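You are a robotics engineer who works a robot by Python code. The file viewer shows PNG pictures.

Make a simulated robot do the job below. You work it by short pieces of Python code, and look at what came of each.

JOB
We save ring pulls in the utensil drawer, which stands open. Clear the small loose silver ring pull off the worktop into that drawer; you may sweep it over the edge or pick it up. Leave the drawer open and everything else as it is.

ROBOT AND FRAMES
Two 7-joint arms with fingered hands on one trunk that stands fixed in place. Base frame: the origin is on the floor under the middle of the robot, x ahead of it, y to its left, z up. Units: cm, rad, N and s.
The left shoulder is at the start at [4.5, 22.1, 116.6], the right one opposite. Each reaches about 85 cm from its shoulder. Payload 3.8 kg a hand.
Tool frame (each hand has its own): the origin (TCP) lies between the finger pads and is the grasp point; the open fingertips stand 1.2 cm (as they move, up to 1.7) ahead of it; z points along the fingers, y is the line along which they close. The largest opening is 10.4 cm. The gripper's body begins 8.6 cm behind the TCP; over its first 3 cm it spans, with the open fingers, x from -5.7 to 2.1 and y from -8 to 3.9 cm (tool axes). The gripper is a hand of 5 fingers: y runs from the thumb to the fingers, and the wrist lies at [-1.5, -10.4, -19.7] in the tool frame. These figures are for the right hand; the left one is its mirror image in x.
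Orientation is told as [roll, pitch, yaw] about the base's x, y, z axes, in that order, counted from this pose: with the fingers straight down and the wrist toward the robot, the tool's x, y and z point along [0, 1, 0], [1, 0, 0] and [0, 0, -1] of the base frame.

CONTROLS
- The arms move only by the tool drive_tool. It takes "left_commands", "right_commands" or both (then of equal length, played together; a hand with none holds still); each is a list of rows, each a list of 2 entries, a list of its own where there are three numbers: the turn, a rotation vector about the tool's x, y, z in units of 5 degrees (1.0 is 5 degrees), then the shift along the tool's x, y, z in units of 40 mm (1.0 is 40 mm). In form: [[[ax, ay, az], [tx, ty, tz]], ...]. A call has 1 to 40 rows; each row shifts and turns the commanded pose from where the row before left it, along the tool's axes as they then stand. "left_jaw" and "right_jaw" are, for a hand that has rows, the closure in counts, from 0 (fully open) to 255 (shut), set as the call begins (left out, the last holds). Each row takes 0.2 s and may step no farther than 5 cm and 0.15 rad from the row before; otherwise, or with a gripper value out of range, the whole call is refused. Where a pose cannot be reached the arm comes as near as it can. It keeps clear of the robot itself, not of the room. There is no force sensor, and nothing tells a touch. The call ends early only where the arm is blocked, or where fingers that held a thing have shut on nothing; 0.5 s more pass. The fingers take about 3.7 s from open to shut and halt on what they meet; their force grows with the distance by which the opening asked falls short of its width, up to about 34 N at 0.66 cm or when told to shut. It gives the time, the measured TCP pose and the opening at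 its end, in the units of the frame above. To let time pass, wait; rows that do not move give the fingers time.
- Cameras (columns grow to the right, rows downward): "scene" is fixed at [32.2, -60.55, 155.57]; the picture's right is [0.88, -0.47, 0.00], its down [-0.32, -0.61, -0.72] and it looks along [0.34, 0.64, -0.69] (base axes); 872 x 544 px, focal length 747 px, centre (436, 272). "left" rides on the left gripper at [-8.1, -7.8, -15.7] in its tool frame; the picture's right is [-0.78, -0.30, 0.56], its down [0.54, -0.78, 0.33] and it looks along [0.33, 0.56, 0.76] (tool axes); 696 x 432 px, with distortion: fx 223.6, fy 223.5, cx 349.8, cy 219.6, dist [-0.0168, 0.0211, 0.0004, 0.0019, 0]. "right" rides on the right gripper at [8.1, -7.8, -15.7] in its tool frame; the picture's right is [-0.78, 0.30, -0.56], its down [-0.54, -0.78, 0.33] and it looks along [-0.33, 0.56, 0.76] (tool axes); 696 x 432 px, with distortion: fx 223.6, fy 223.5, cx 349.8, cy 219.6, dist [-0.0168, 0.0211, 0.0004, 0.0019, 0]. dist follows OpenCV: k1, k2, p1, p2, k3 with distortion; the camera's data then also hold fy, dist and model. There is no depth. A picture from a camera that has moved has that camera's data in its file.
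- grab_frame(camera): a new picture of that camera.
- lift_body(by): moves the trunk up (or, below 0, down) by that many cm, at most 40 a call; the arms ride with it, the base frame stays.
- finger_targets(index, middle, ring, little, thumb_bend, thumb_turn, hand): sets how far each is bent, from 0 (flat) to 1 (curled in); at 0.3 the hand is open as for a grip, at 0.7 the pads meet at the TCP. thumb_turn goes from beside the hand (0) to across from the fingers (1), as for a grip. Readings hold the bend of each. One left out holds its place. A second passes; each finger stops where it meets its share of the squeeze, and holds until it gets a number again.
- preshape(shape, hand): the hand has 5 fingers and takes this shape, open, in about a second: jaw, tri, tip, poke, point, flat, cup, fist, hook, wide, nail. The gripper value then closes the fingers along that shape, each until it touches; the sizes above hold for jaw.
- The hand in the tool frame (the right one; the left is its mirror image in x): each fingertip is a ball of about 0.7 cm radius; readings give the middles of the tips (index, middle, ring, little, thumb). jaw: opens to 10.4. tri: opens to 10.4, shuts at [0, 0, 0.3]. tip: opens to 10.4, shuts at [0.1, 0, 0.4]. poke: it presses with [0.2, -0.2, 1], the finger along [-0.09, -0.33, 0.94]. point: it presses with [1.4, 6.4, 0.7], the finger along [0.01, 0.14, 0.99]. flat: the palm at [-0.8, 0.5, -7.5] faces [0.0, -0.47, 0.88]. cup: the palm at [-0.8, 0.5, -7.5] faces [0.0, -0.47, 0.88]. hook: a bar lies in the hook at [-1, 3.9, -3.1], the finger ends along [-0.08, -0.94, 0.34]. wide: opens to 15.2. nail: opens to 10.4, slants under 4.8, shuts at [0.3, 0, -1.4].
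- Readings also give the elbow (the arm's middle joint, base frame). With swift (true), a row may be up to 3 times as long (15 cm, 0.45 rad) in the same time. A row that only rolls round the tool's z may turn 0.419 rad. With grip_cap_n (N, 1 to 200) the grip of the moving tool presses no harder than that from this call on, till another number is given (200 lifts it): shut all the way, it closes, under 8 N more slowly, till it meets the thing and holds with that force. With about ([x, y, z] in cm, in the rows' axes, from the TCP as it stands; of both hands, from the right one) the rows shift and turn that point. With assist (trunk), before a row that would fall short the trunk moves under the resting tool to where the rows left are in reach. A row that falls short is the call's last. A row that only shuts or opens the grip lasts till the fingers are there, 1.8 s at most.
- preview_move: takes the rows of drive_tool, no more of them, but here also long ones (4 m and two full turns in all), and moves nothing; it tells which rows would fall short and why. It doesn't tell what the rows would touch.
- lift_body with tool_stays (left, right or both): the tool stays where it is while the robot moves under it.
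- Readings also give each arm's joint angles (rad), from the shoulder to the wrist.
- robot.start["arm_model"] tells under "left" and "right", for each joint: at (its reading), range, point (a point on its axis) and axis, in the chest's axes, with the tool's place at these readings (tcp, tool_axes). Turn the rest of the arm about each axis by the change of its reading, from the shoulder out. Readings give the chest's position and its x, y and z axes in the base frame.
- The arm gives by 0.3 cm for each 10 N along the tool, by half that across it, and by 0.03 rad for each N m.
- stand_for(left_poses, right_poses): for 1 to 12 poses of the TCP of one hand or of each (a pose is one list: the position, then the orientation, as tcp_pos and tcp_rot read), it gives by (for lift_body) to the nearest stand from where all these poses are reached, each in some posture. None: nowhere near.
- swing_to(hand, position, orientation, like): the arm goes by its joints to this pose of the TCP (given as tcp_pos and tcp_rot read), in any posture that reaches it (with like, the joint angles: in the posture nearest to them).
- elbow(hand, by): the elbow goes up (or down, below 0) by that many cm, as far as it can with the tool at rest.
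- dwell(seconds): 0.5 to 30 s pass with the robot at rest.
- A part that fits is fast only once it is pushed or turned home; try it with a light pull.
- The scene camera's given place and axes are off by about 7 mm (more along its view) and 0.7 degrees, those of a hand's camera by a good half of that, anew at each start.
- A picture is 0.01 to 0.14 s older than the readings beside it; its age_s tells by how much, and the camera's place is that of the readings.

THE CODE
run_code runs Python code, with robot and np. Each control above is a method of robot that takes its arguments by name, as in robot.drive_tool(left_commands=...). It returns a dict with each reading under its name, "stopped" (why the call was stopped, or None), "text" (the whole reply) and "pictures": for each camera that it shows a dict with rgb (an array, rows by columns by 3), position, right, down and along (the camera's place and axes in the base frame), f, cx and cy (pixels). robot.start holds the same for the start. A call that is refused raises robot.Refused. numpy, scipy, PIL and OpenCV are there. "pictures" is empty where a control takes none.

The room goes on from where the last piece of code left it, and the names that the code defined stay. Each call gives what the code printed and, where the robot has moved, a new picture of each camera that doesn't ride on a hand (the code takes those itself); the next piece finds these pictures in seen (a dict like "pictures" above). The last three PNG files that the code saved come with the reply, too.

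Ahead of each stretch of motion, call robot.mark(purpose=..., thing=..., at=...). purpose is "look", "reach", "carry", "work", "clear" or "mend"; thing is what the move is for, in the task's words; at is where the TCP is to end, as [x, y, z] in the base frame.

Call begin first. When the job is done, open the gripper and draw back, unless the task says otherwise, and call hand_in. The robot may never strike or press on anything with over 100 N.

Request:
begin()

```text
The code runs in /workdir/runs/start0.
clock: 0.0
left_tcp_pos: [55.52, 8.55, 109.22]
left_tcp_rot: [0.0, 0.002, 0.0]
left_width: 10.35
left_shape: jaw
left_bend: [0.3, 0.3, 0.3, 0.3, 0.3, 0.97]
left_fingertips: [[-0.69, 5.7, 0.32], [1.04, 5.88, 0.42], [2.84, 5.98, -0.07], [4.37, 5.69, -1.87], [-0.02, -5.83, 0.18]]
left_joint angles: [1.189, 0.243, -0.553, 1.765, 0.454, -1.981, 0.639]
left_elbow: [31.14, 27.42, 104.74]
right_tcp_pos: [44.14, -24.39, 108.0]
right_tcp_rot: [0.0, 0.0, 0.0]
right_width: 10.38
right_shape: jaw
right_bend: [0.3, 0.3, 0.3, 0.3, 0.3, 0.97]
right_fingertips: [[0.56, 5.8, 0.32], [-1.08, 5.85, 0.4], [-2.81, 5.91, 0.0], [-4.28, 5.74, -1.88], [-0.03, -5.95, 0.29]]
right_joint angles: [0.937, 1.033, -0.332, 2.278, 1.079, -1.813, 0.782]
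right_elbow: [17.98, -46.61, 107.81]
trunk travel left (down, up): [-24.2, 21.4]
chest position: [0.49, -0.0, 117.03]
chest axes: [[0.9926, -0.0002, -0.1211], [0.0002, 1.0, 0.0001], [0.1211, -0.0001, 0.9926]]
at 0 s; pictures: scene
```

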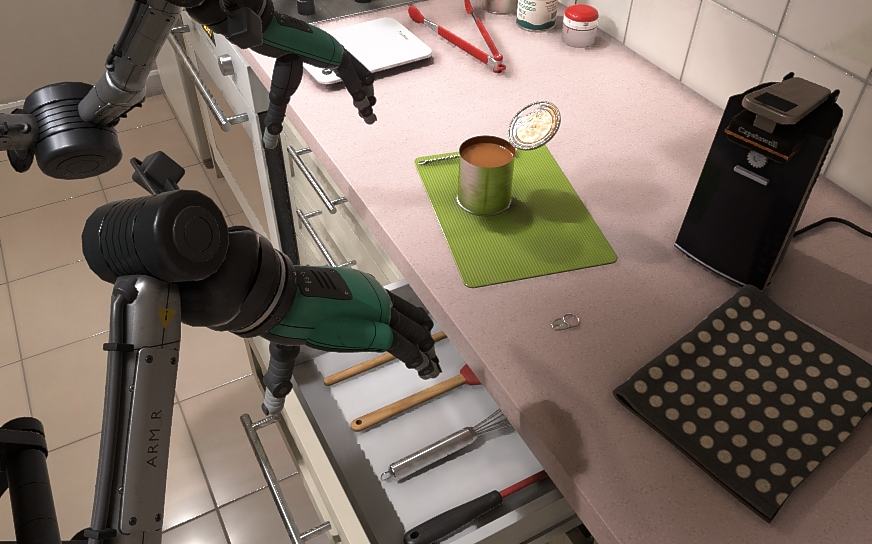

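```python
from PIL import Image
import json
print(robot.start.keys())
P={}
for c in ['scene','left','right']:
    r=robot.grab_frame(camera=c)
    p=r['pictures'][c]; P[c]=p
    print(c,{k:v for k,v in p.items() if k!='rgb'})
    if c!='scene': Image.fromarray(p['rgb']).resize((1392,864),Image.LANCZOS).save(c+'0.png')
im=Image.fromarray(P['scene']['rgb']).crop((526,292,606,352)).resize((960,720),Image.BICUBIC); im.save('crop.png')
print(robot.start['arm_model'])
```

```text
dict_keys(['stopped', 'text', 'clock', 'left_tcp_pos', 'left_tcp_rot', 'left_width', 'left_shape', 'left_bend', 'left_fingertips', 'left_joint angles', 'left_elbow', 'right_tcp_pos', 'right_tcp_rot', 'right_width', 'right_shape', 'right_bend', 'right_fingertips', 'right_joint angles', 'right_elbow', 'trunk travel left (down, up)', 'chest position', 'chest axes', 'pictures', 'arm_model'])
scene {'position': array([ 32.2 , -60.55, 155.57]), 'right': array([ 0.8825, -0.4704,  0.    ]), 'down': array([-0.3246, -0.6091, -0.7236]), 'along': array([ 0.3404,  0.6386, -0.6902]), 'f': 747.3, 'cx': 436.0, 'cy': 272.0, 'age_s': 0.026}
left {'position': array([ 47.7 ,   0.54, 124.96]), 'right': array([-0.2967, -0.7763, -0.5561]), 'down': array([-0.777 ,  0.5348, -0.3321]), 'along': array([ 0.5552,  0.3336, -0.7619]), 'f': 223.6, 'cx': 349.8, 'cy': 219.6, 'fy': 223.5, 'dist': array([-0.0168,  0.0211,  0.0004,  0.0019,  0.    ]), 'model': 'radial', 'age_s': 0.037}
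right {'position': array([ 36.36, -16.19, 123.84]), 'right': array([ 0.2979, -0.7753,  0.557 ]), 'down': array([-0.7763, -0.5363, -0.3313]), 'along': array([ 0.5555, -0.3336, -0.7616]), 'f': 223.6, 'cx': 349.8, 'cy': 219.6, 'fy': 223.5, 'dist': array([-0.0168,  0.0211,  0.0004,  0.0019,  0.    ]), 'model': 'radial', 'age_s': 0.032}
{'left': {'at': [1.18857, 0.24312, -0.55344, 1.764, 0.45396, -1.98077, 0.63897], 'range': [[-1.15192, 2.96706], [-0.40143, 2.56563], [-2.56563, 2.56563], [0.03491, 2.51327], [-2.86234, 2.86234], [-2.00713, 2.00713], [-3.00197, 3.00197]], 'point': [[3.97, 15.21, 0.02], [3.97, 22.12, 0.02], [11.86, 24.23, -3.15], [31.55, 27.64, -8.35], [37.07, 22.31, -0.6], [42.73, 10.11, 17.2], [46.54, 10.11, 13.24]], 'axis': [[0.0, -1.0, 0.0001], [0.3727, 0.0001, 0.9279], [-0.9007, -0.2407, 0.3618], [-0.0059, -0.8257, -0.5641], [-0.2534, 0.5469, -0.7979], [-0.4295, -0.8027, -0.4138], [-0.694, 0.0002, 0.72]], 'slides': [False, False, False, False, False, False, False], 'tcp': [55.48, 8.61, -1.12], 'tool_axes': [[0.0001, 1.0, -0.0001], [0.9927, -0.0001, 0.1209], [0.1209, -0.0001, -0.9927]]}, 'right': {'at': [0.93777, 1.03358, -0.33126, 2.27731, 1.07914, -1.8134, 0.78121], 'range': [[-1.15192, 2.96706], [-0.40143, 2.56563], [-2.56563, 2.56563], [0.03491, 2.51327], [-2.86234, 2.86234], [-2.00713, 2.00713], [-3.00197, 3.00197]], 'point': [[3.97, -15.2, 0.02], [3.97, -22.1, 0.02], [7.58, -29.63, -2.63], [18.34, -46.7, -7.04], [24.23, -41.13, 0.25], [31.56, -25.87, 14.76], [35.38, -25.87, 10.81]], 'axis': [[0.0, -1.0, 0.0001], [-0.5914, 0.0, -0.8064], [0.4127, -0.8592, -0.3026], [-0.4628, -0.4839, 0.7428], [0.3289, 0.6843, 0.6508], [0.5073, -0.7093, 0.4895], [0.6942, -0.0003, -0.7198]], 'slides': [False, False, False, False, False, False, False], 'tcp': [44.32, -24.38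, -3.55], 'tool_axes': [[-0.0006, 1.0, -0.001], [0.9926, 0.0007, 0.1212], [0.1212, -0.0009, -0.9926]]}}
at 0 s; pictures: left0.png, right0.png, crop.png
```

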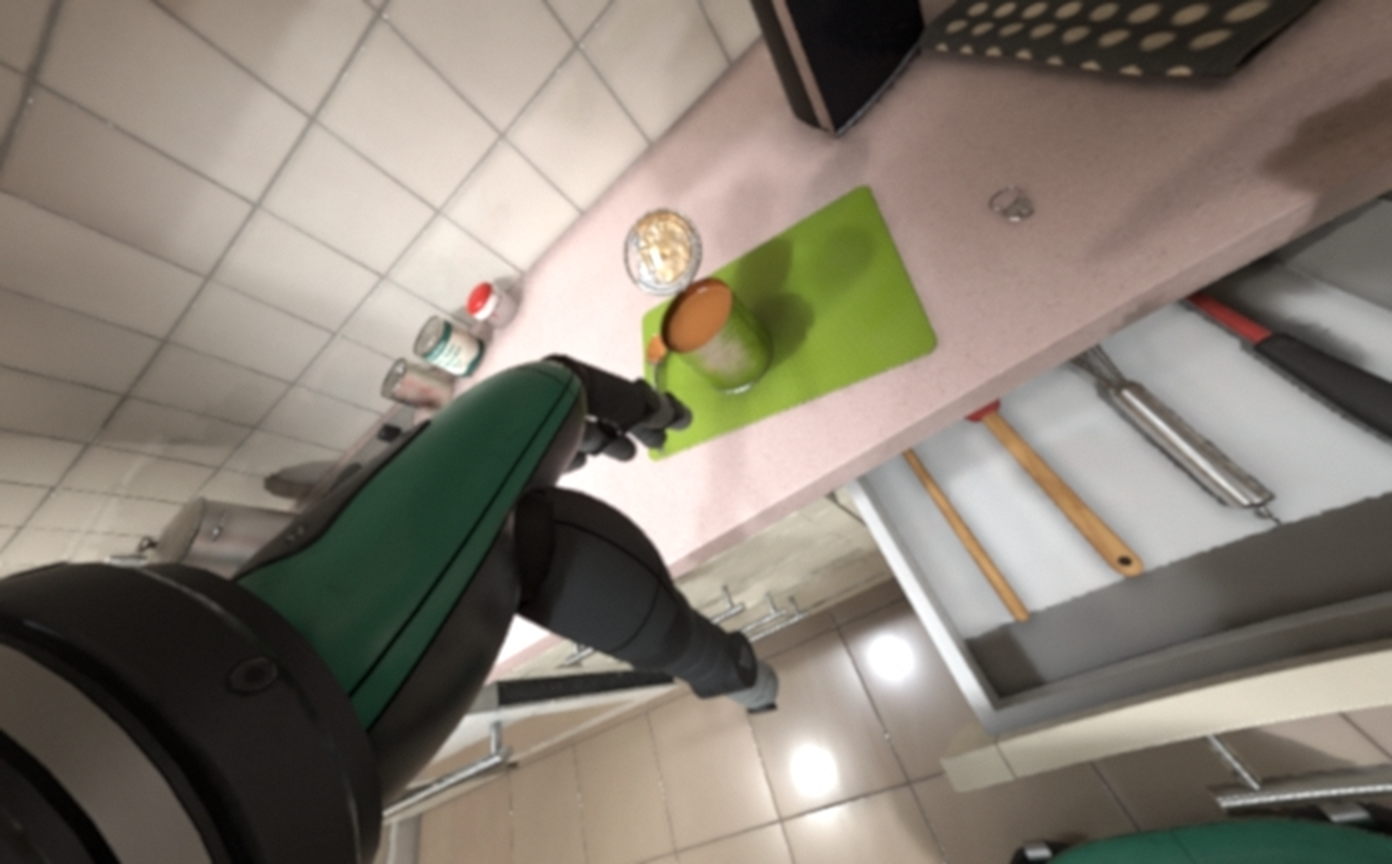

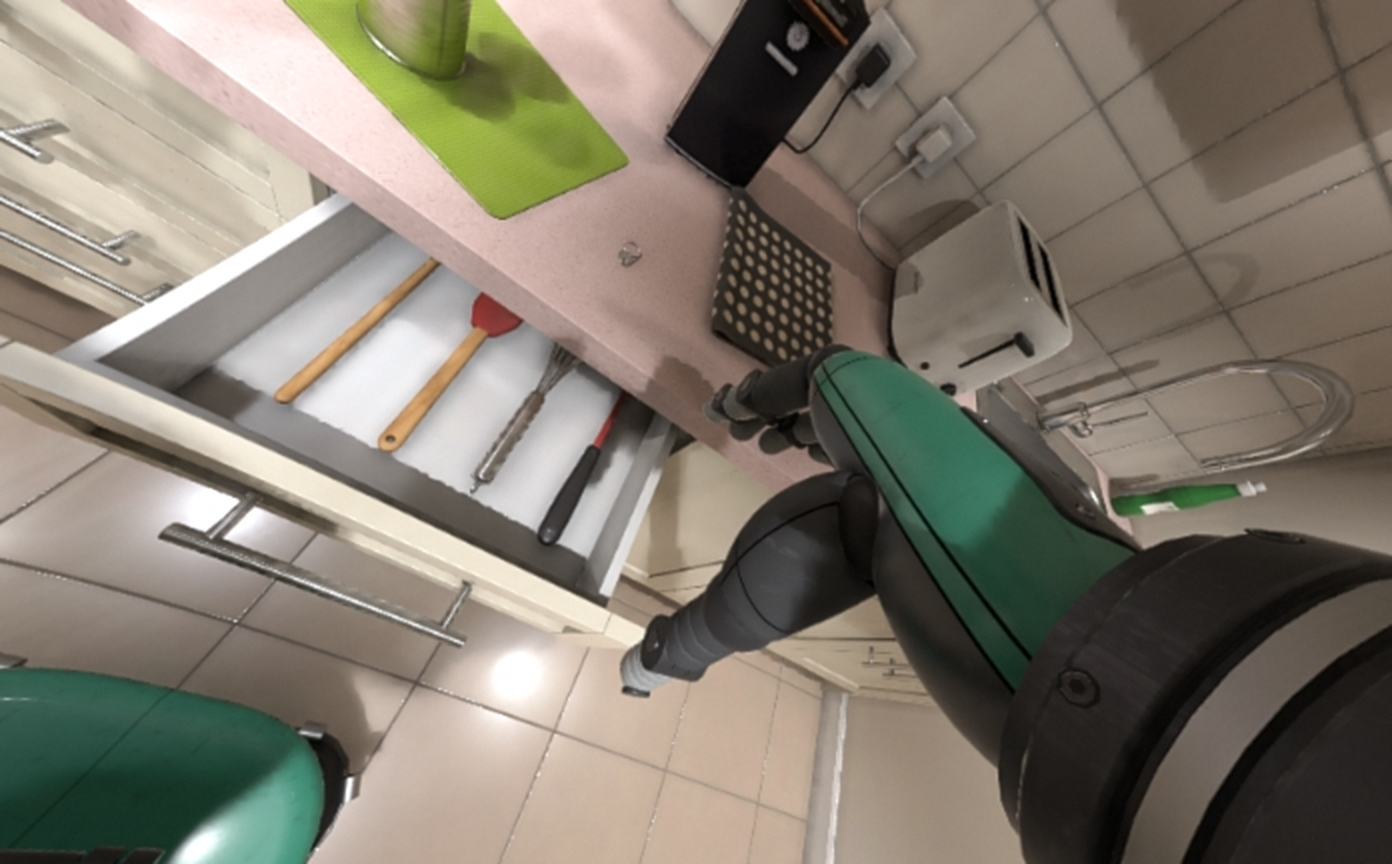

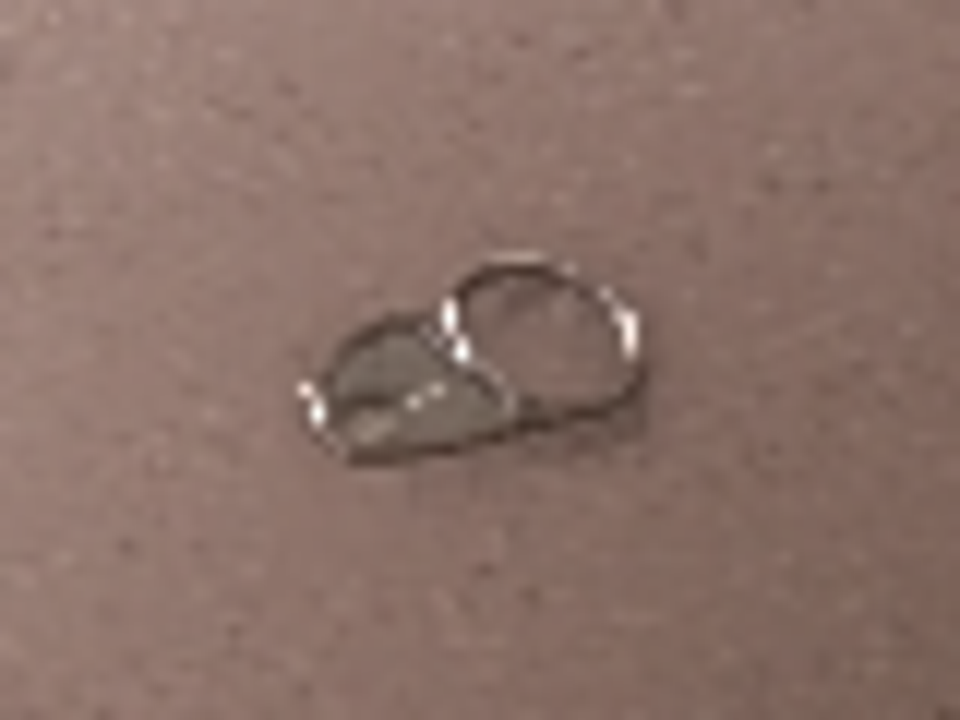

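```python
import cv2
def ray(p,u,v):
    if 'dist' in p:
        K=np.array([[p['f'],0,p['cx']],[0,p['fy'],p['cy']],[0,0,1]])
        x,y=cv2.undistortPoints(np.array([[[u,v]]],float),K,np.array(p['dist']))[0,0]
    else: x,y=(u-p['cx'])/p['f'],(v-p['cy'])/p['f']
    d=x*np.array(p['right'])+y*np.array(p['down'])+np.array(p['along'])
    return np.array(p['position']),d/np.linalg.norm(d)
def proj(p,X):
    d=np.array(X,float)-p['position']; c=np.array([d@p['right'],d@p['down'],d@p['along']])
    if 'dist' in p:
        K=np.array([[p['f'],0,p['cx']],[0,p['fy'],p['cy']],[0,0,1]])
        return cv2.projectPoints(c[None],np.zeros(3),np.zeros(3),K,np.array(p['dist']))[0][0,0]
    return np.array([p['cx']+p['f']*c[0]/c[2],p['cy']+p['f']*c[1]/c[2]])
def tri(rs):
    A=np.zeros((3,3));b=np.zeros(3)
    for o,d in rs:
        M=np.eye(3)-np.outer(d,d);A+=M;b+=M@o
    X=np.linalg.solve(A,b)
    return X,[round(float(np.linalg.norm(np.cross(X-o,d))),2) for o,d in rs]
def onz(p,u,v,z):
    o,d=ray(p,u,v);return o+d*(z-o[2])/d[2]
def crop(p,u,v,w,h,s):
    return Image.fromarray(p['rgb']).crop((u,v,u+w,v+h)).resize((w*s,h*s),Image.BICUBIC)
np.set_printoptions(precision=2,suppress=True)
pts={'ring':dict(scene=(565.3,321.7),left=(505.5,101.7),right=(314.3,126.3)),
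'mat1':dict(scene=(469,286.5),left=(467.5,172.5),right=(249.5,109)),
'mat2':dict(scene=(617,261.5),left=(433,92.5),right=(313.5,81)),
'mat3':dict(scene=(415.5,158),left=(325.5,229.5))}
for k,v in pts.items():
    print(k,tri([ray(P[c],*uv) for c,uv in v.items()]))
    if len(v)==3:
        for a,b in [('scene','left'),('scene','right'),('left','right')]:
            print('   ',a,b,tri([ray(P[a],*v[a]),ray(P[b],*v[b])]))
crop(P['left'],410,70,130,120,8).save('a.png')
crop(P['right'],230,60,130,120,8).save('b.png')
crop(P['scene'],400,230,240,160,5).save('c.png')
```

```text
ring (array([ 73.13, -15.77,  92.13]), [0.41, 0.16, 0.33])
    scene left (array([ 73.11, -15.92,  91.98]), [0.25, 0.25])
    scene right (array([ 73.2 , -15.69,  91.95]), [0.36, 0.36])
    left right (array([ 72.79, -15.55,  92.76]), [0.03, 0.03])
mat1 (array([66.2 , -5.72, 92.2 ]), [0.4, 0.2, 0.2])
    scene left (array([66.2 , -5.73, 92.02]), [0.29, 0.29])
    scene right (array([65.95, -5.87, 92.38]), [0.29, 0.29])
    left right (array([66.32, -5.67, 92.37]), [0.02, 0.02])
mat2 (array([ 84.83, -10.27,  92.05]), [0.43, 0.26, 0.36])
    scene left (array([ 84.83, -10.46,  91.97]), [0.3, 0.3])
    scene right (array([ 85.04, -10.08,  91.7 ]), [0.35, 0.35])
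    left right (array([ 84.12, -10.1 ,  92.81]), [0.14, 0.14])
mat3 (array([72.01, 20.09, 93.  ]), [0.3, 0.3])
at 0 s; pictures: a.png, b.png, c.png
```

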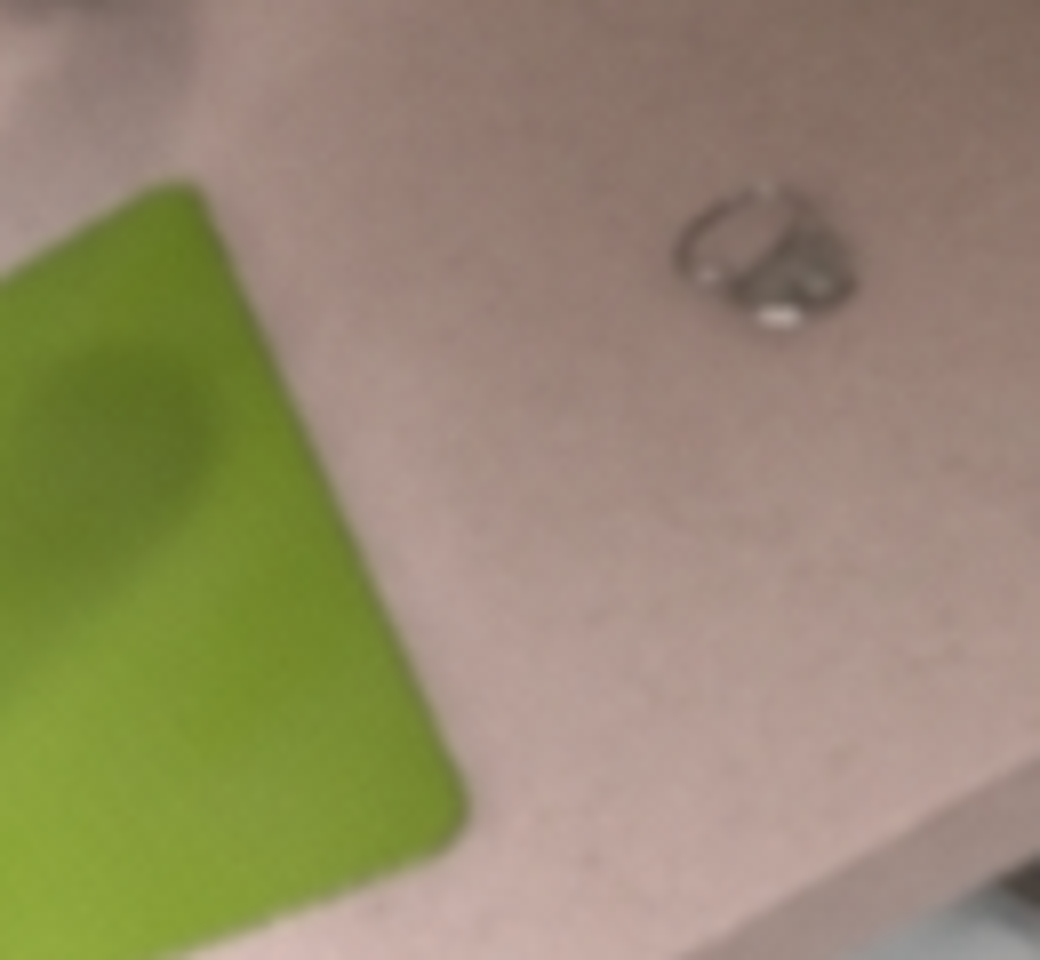

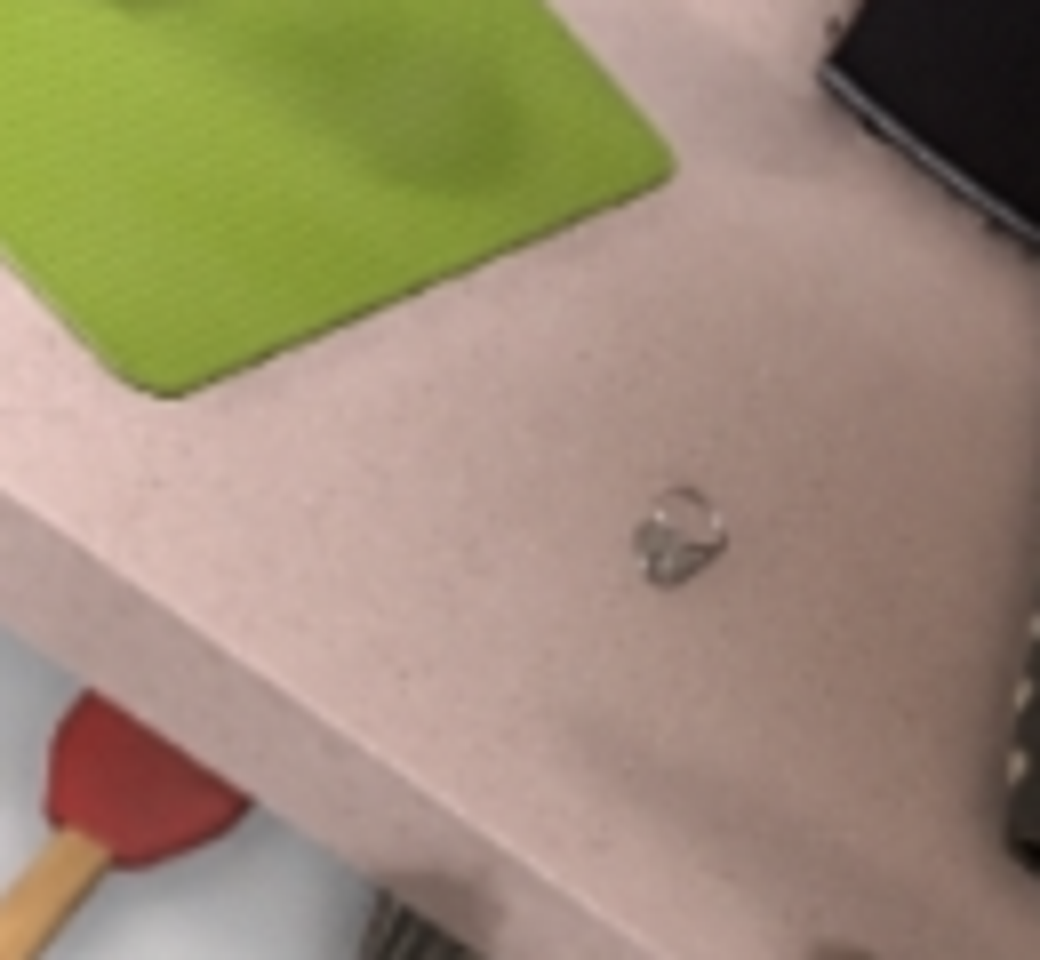

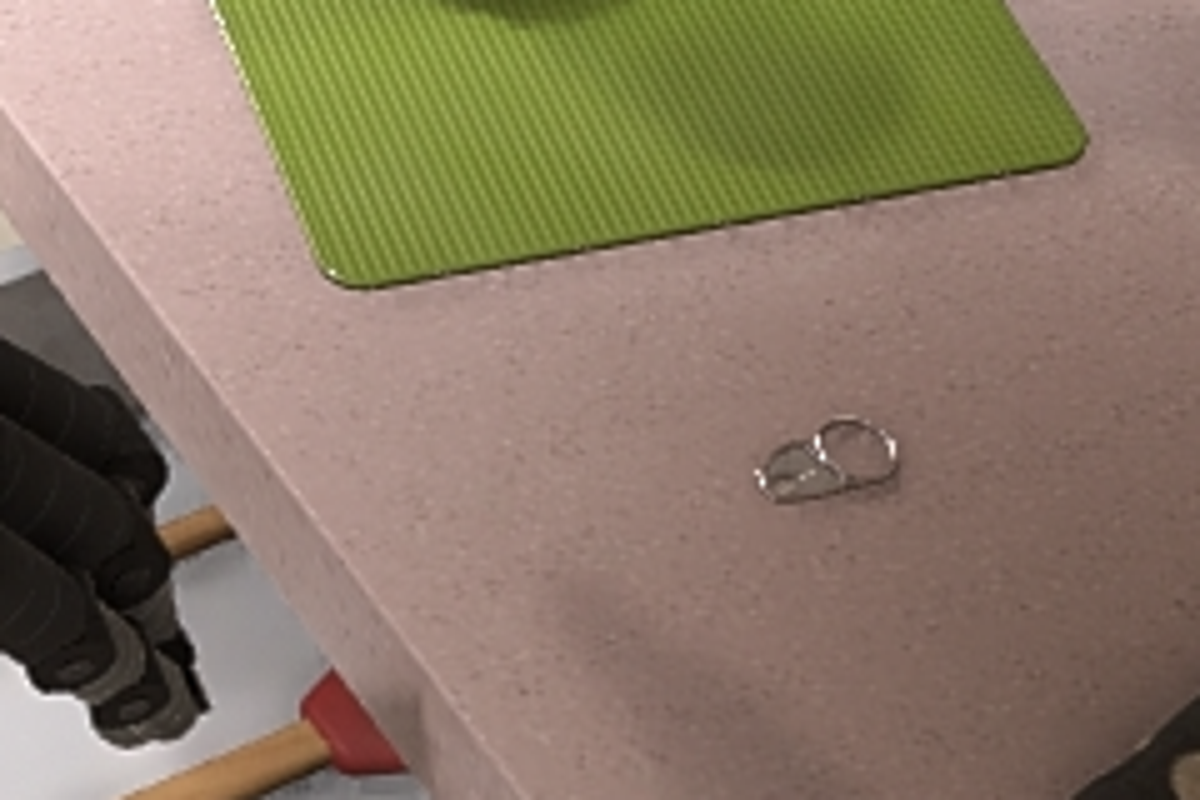

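```python
from PIL import ImageDraw
def projN(p,X):
    d=X-p['position']; c=np.stack([d@p['right'],d@p['down'],d@p['along']],-1)
    x=c[...,0]/c[...,2]; y=c[...,1]/c[...,2]
    if 'dist' in p:
        k1,k2,p1,p2,k3=p['dist']; r2=x*x+y*y; f=1+k1*r2+k2*r2*r2
        x,y=x*f+2*p1*x*y+p2*(r2+2*x*x), y*f+p1*(r2+2*y*y)+2*p2*x*y
    return p['cx']+p['f']*x, p['cy']+p.get('fy',p['f'])*y
def topview(p,z,x0,x1,y0,y1,s,grid=5):
    xs=x1-(np.arange(int((x1-x0)*s))+.5)/s; ys=y1-(np.arange(int((y1-y0)*s))+.5)/s
    X=np.stack(list(np.meshgrid(xs,ys,indexing='ij'))+[np.full((len(xs),len(ys)),z)],-1)
    u,v=projN(p,X)
    im=Image.fromarray(cv2.remap(np.ascontiguousarray(p['rgb']),u.astype('f4'),v.astype('f4'),cv2.INTER_CUBIC)); d=ImageDraw.Draw(im,'RGBA')
    for x in np.arange(np.ceil(x0/grid)*grid,x1,grid):
        d.line([0,(x1-x)*s,im.width,(x1-x)*s],fill=(0,255,255,60)); d.text((2,(x1-x)*s),str(x),fill='yellow')
    for y in np.arange(np.ceil(y0/grid)*grid,y1,grid):
        d.line([(y1-y)*s,0,(y1-y)*s,im.height],fill=(0,255,255,60)); d.text(((y1-y)*s,2),str(y),fill='yellow')
    return im
def cat(ims):
    o=Image.new('RGB',(sum(i.width for i in ims),max(i.height for i in ims)));x=0
    for i in ims:o.paste(i,(x,0));x+=i.width
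    return o
cat([topview(P[c],92,69,77,-20,-12,60,1) for c in P]).save('a.png')
cat([topview(P[c],92,40,105,-45,15,10) for c in P]).save('b.png')
pts={'spat hole':dict(scene=(359,423.5),left=(562.5,280.5),right=(195,219.5)),
'spoon end':dict(scene=(327,381),left=(511,308),right=(141,198.5)),
'whisk loop':dict(scene=(386,476),left=(636,259),right=(237.5,243.5)),
'drawer FL inner top':dict(left=(498,352),right=(48,181)),
'black end':dict(scene=(408,538),right=(273,270))}
for k,v in pts.items():
    print(k,tri([ray(P[c],*uv) for c,uv in v.items()]))
```

```text
spat hole (array([49.82, -8.07, 77.91]), [0.57, 0.14, 0.46])
spoon end (array([48.84,  0.08, 77.71]), [0.55, 0.15, 0.4])
whisk loop (array([ 49.52, -16.26,  77.85]), [0.45, 0.1, 0.54])
drawer FL inner top (array([44.54,  4.81, 84.68]), [0.17, 0.17])
black end (array([ 48.28, -24.55,  78.1 ]), [0.39, 0.39])
at 0 s; pictures: a.png, b.png
```

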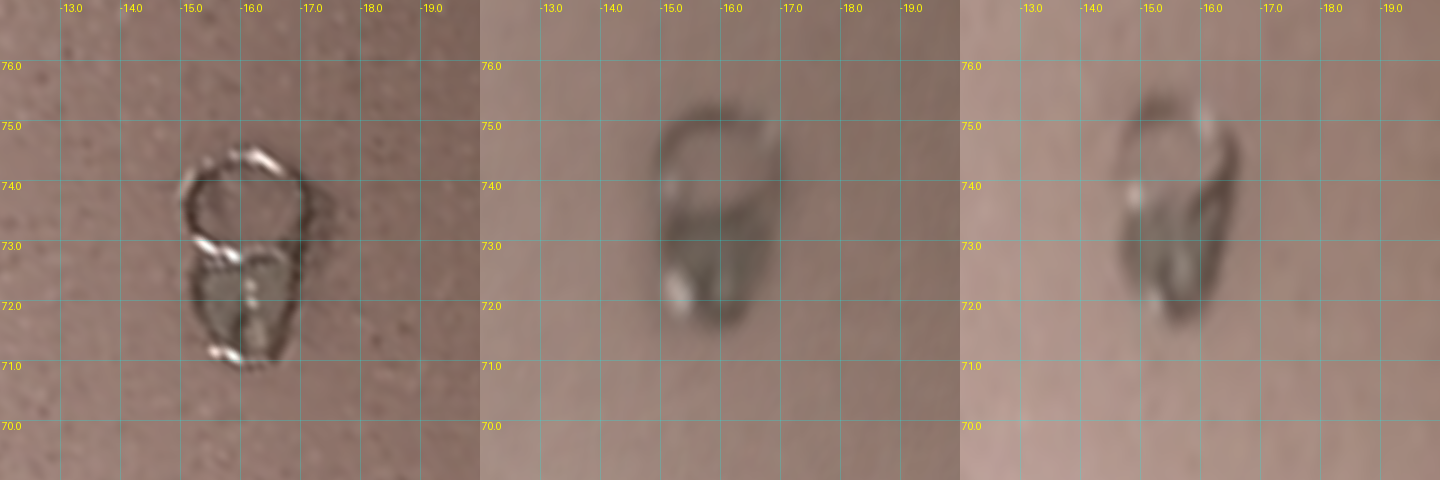

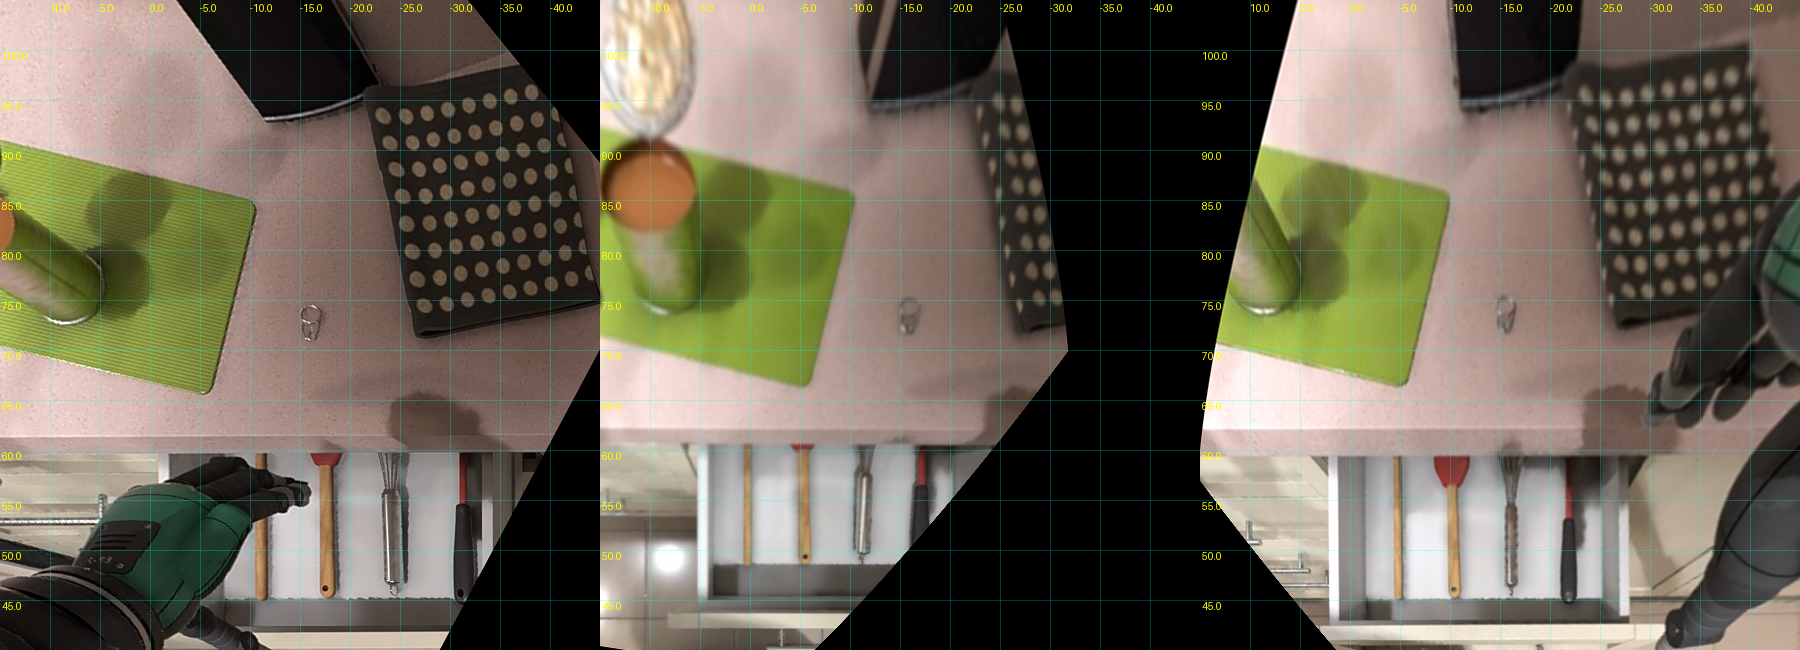

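```python
from scipy.spatial.transform import Rotation as Ro, Slerp
R0=np.array([[0,1,0],[1,0,0],[0,0,-1.]]).T
def Rof(rpy): return Ro.from_euler('xyz',rpy).as_matrix()@R0
def rows_from(p,R,poses):
    rows=[]
    for q,S in poses:
        rows.append([list(map(float,Ro.from_matrix(R.T@S).as_rotvec()/np.radians(5))),list(map(float,R.T@(q-p)/4))]); p,R=q,S
    return rows
def ease(n):
    t=np.arange(1,n+1)/n; return 0.5-0.5*np.cos(np.pi*t)
def seg(p,R,q,S,n,arc=0):
    sl=Slerp([0,1],Ro.from_matrix([R,S]))
    return [(p+(q-p)*s+np.array([0,0,arc*4*s*(1-s)]),sl(min(s,1)).as_matrix()) for s in ease(n)]
yaw=0.3
Rs=Rof([-0.045,0.10,yaw]); dirv=np.array([np.cos(yaw),np.sin(yaw),0])
ft=np.array(robot.start['right_fingertips']); mid=(ft[0]+ft[1])/2
print((Rs@ft.T).T)
ringc=np.array([73.9,-15.8,92.0])
tip_hover=ringc+2.5*dirv+[0,0,0.7+2.5]
p0=np.array(robot.start['right_tcp_pos']);Rc=Rof(robot.start['right_tcp_rot'])
ph=tip_hover-Rs@mid; print(ph)
poses=[(ph,Rs),(ph-[0,0,2.6],Rs),(ph-[0,0,2.6]-17*dirv,Rs)]
print(robot.preview_move(right_commands=rows_from(p0,Rc,poses))['text'])
```

```text
[[ 5.32  2.22 -0.92]
 [ 5.85  0.66 -0.93]
 [ 6.46 -0.94 -0.46]
 [ 6.89 -2.26  1.49]
 [-5.67 -1.8   0.31]]
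[ 70.7  -16.5   96.13]
every row is in reach
right fingertips at the last pose, as now bent (base frame): [[59.7, -19.3, 92.8], [60.3, -20.9, 92.7], [60.9, -22.4, 93.2], [61.3, -23.8, 95.2], [48.8, -23.3, 94.1]]
at 0 s; pictures: scene
```

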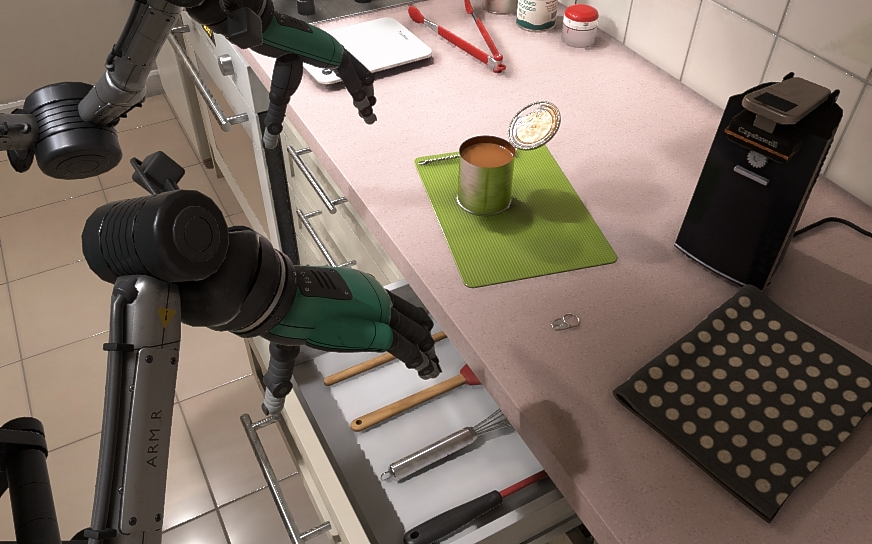

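```python
robot.mark(purpose="reach",thing="ring pull",at=[float(x) for x in ph])
r=robot.drive_tool(right_commands=rows_from(p0,Rc,seg(p0,Rc,ph,Rs,13,arc=2.0)))
cmd_p,cmd_R=ph.copy(),Rs.copy()
print(r['text'])
def tips(r): return np.array(r['right_tcp_pos'])+(Rof(r['right_tcp_rot'])@np.array(r['right_fingertips']).T).T
print(tips(r))
def grab(): return {c:robot.grab_frame(camera=c)['pictures'][c] for c in ['scene','left','right']}
P1=grab(); r1=r
for c in ['left','right']: Image.fromarray(P1[c]['rgb']).resize((1392,864),Image.LANCZOS).save(c+'1.png')
```

```text
clock: 3.1
left_tcp_pos: [55.51, 8.59, 109.23]
left_tcp_rot: [0.0, 0.002, 0.0]
left_width: 10.35
left_shape: jaw
left_bend: [0.3, 0.3, 0.3, 0.3, 0.3, 0.97]
left_fingertips: [[-0.69, 5.7, 0.32], [1.04, 5.88, 0.42], [2.84, 5.98, -0.07], [4.37, 5.69, -1.87], [-0.02, -5.83, 0.18]]
left_joint angles: [1.189, 0.244, -0.553, 1.765, 0.454, -1.983, 0.639]
left_elbow: [31.14, 27.42, 104.74]
right_tcp_pos: [70.58, -16.65, 96.34]
right_tcp_rot: [-0.047, 0.1, 0.3]
right_width: 10.38
right_shape: jaw
right_bend: [0.3, 0.3, 0.3, 0.3, 0.3, 0.97]
right_fingertips: [[0.56, 5.8, 0.32], [-1.08, 5.85, 0.4], [-2.81, 5.91, 0.0], [-4.28, 5.74, -1.88], [-0.03, -5.95, 0.29]]
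right_joint angles: [1.374, 0.319, -0.808, 0.918, 0.824, -1.316, 0.059]
right_elbow: [32.1, -29.26, 109.67]
right joints allow a turn about the tool's z of: [1.222, -0.524]
trunk travel left (down, up): [-24.2, 21.4]
chest position: [0.49, -0.0, 117.01]
chest axes: [[0.9926, 0.0, -0.1214], [0.0, 1.0, 0.0001], [0.1214, -0.0001, 0.9926]]
[[ 75.9  -14.43  95.42]
 [ 76.43 -15.99  95.41]
 [ 77.04 -17.59  95.88]
 [ 77.47 -18.9   97.84]
 [ 64.91 -18.45  96.65]]
at 3 s; pictures: scene, left1.png, right1.png
```

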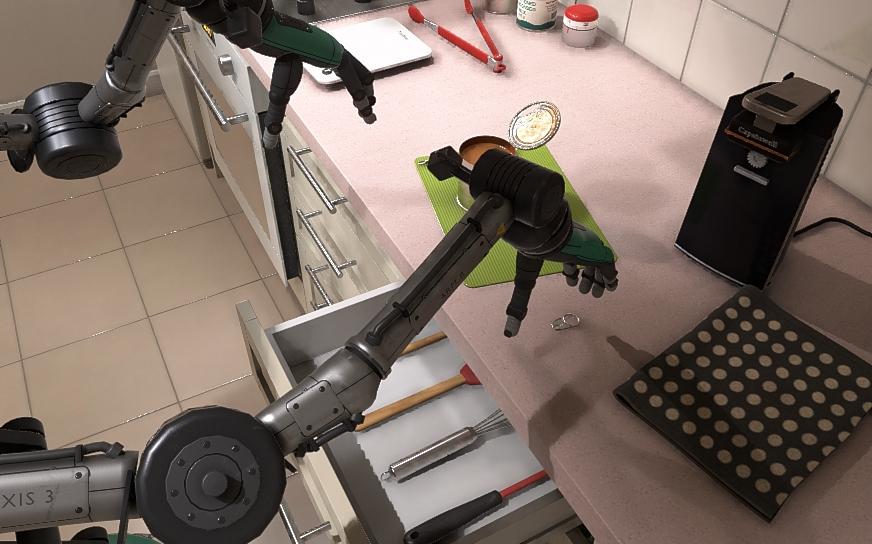

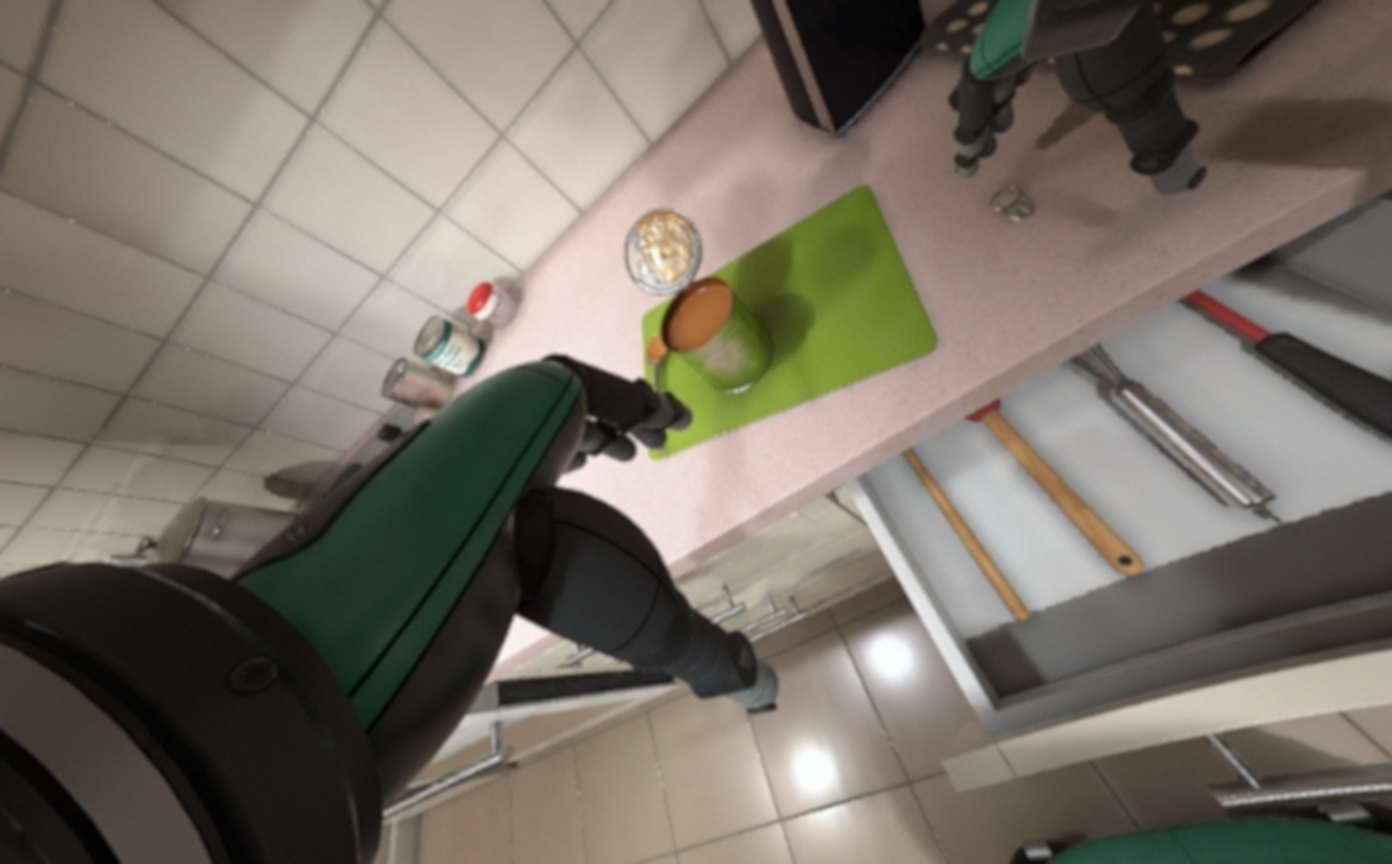

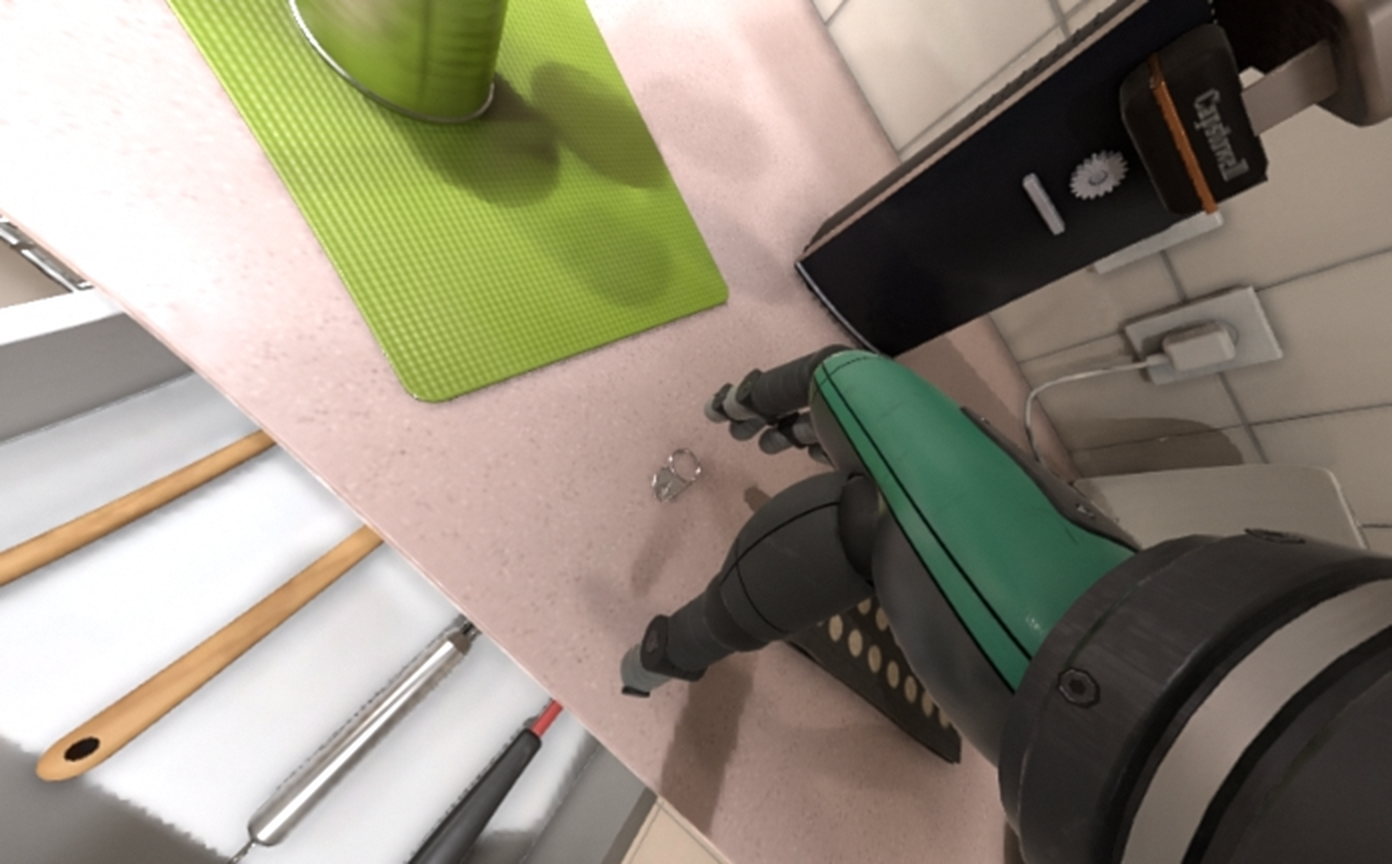

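```python
def marked(p,X,u,v,w,h,s,rad=0.7):
    im=crop(p,u,v,w,h,s); im=Image.fromarray((255*(np.array(im)/255.)**0.7).astype('u1')); d=ImageDraw.Draw(im)
    for x in X:
        a=(proj(p,x)-[u,v]+.5)*s; rr=rad*p['f']/((x-p['position'])@p['along'])*s
        d.ellipse([a[0]-rr,a[1]-rr,a[0]+rr,a[1]+rr],outline='cyan')
    return im
T=tips(r1)
marked(P1['scene'],T,495,255,135,95,10).save('a.png')
marked(P1['left'],T,465,40,150,85,9).save('b.png')
marked(P1['right'],T,295,175,125,185,6).save('c.png')
print(P1['right']['position'])
```

```text
[ 62.08 -10.04 112.38]
at 3 s; pictures: a.png, b.png, c.png
```

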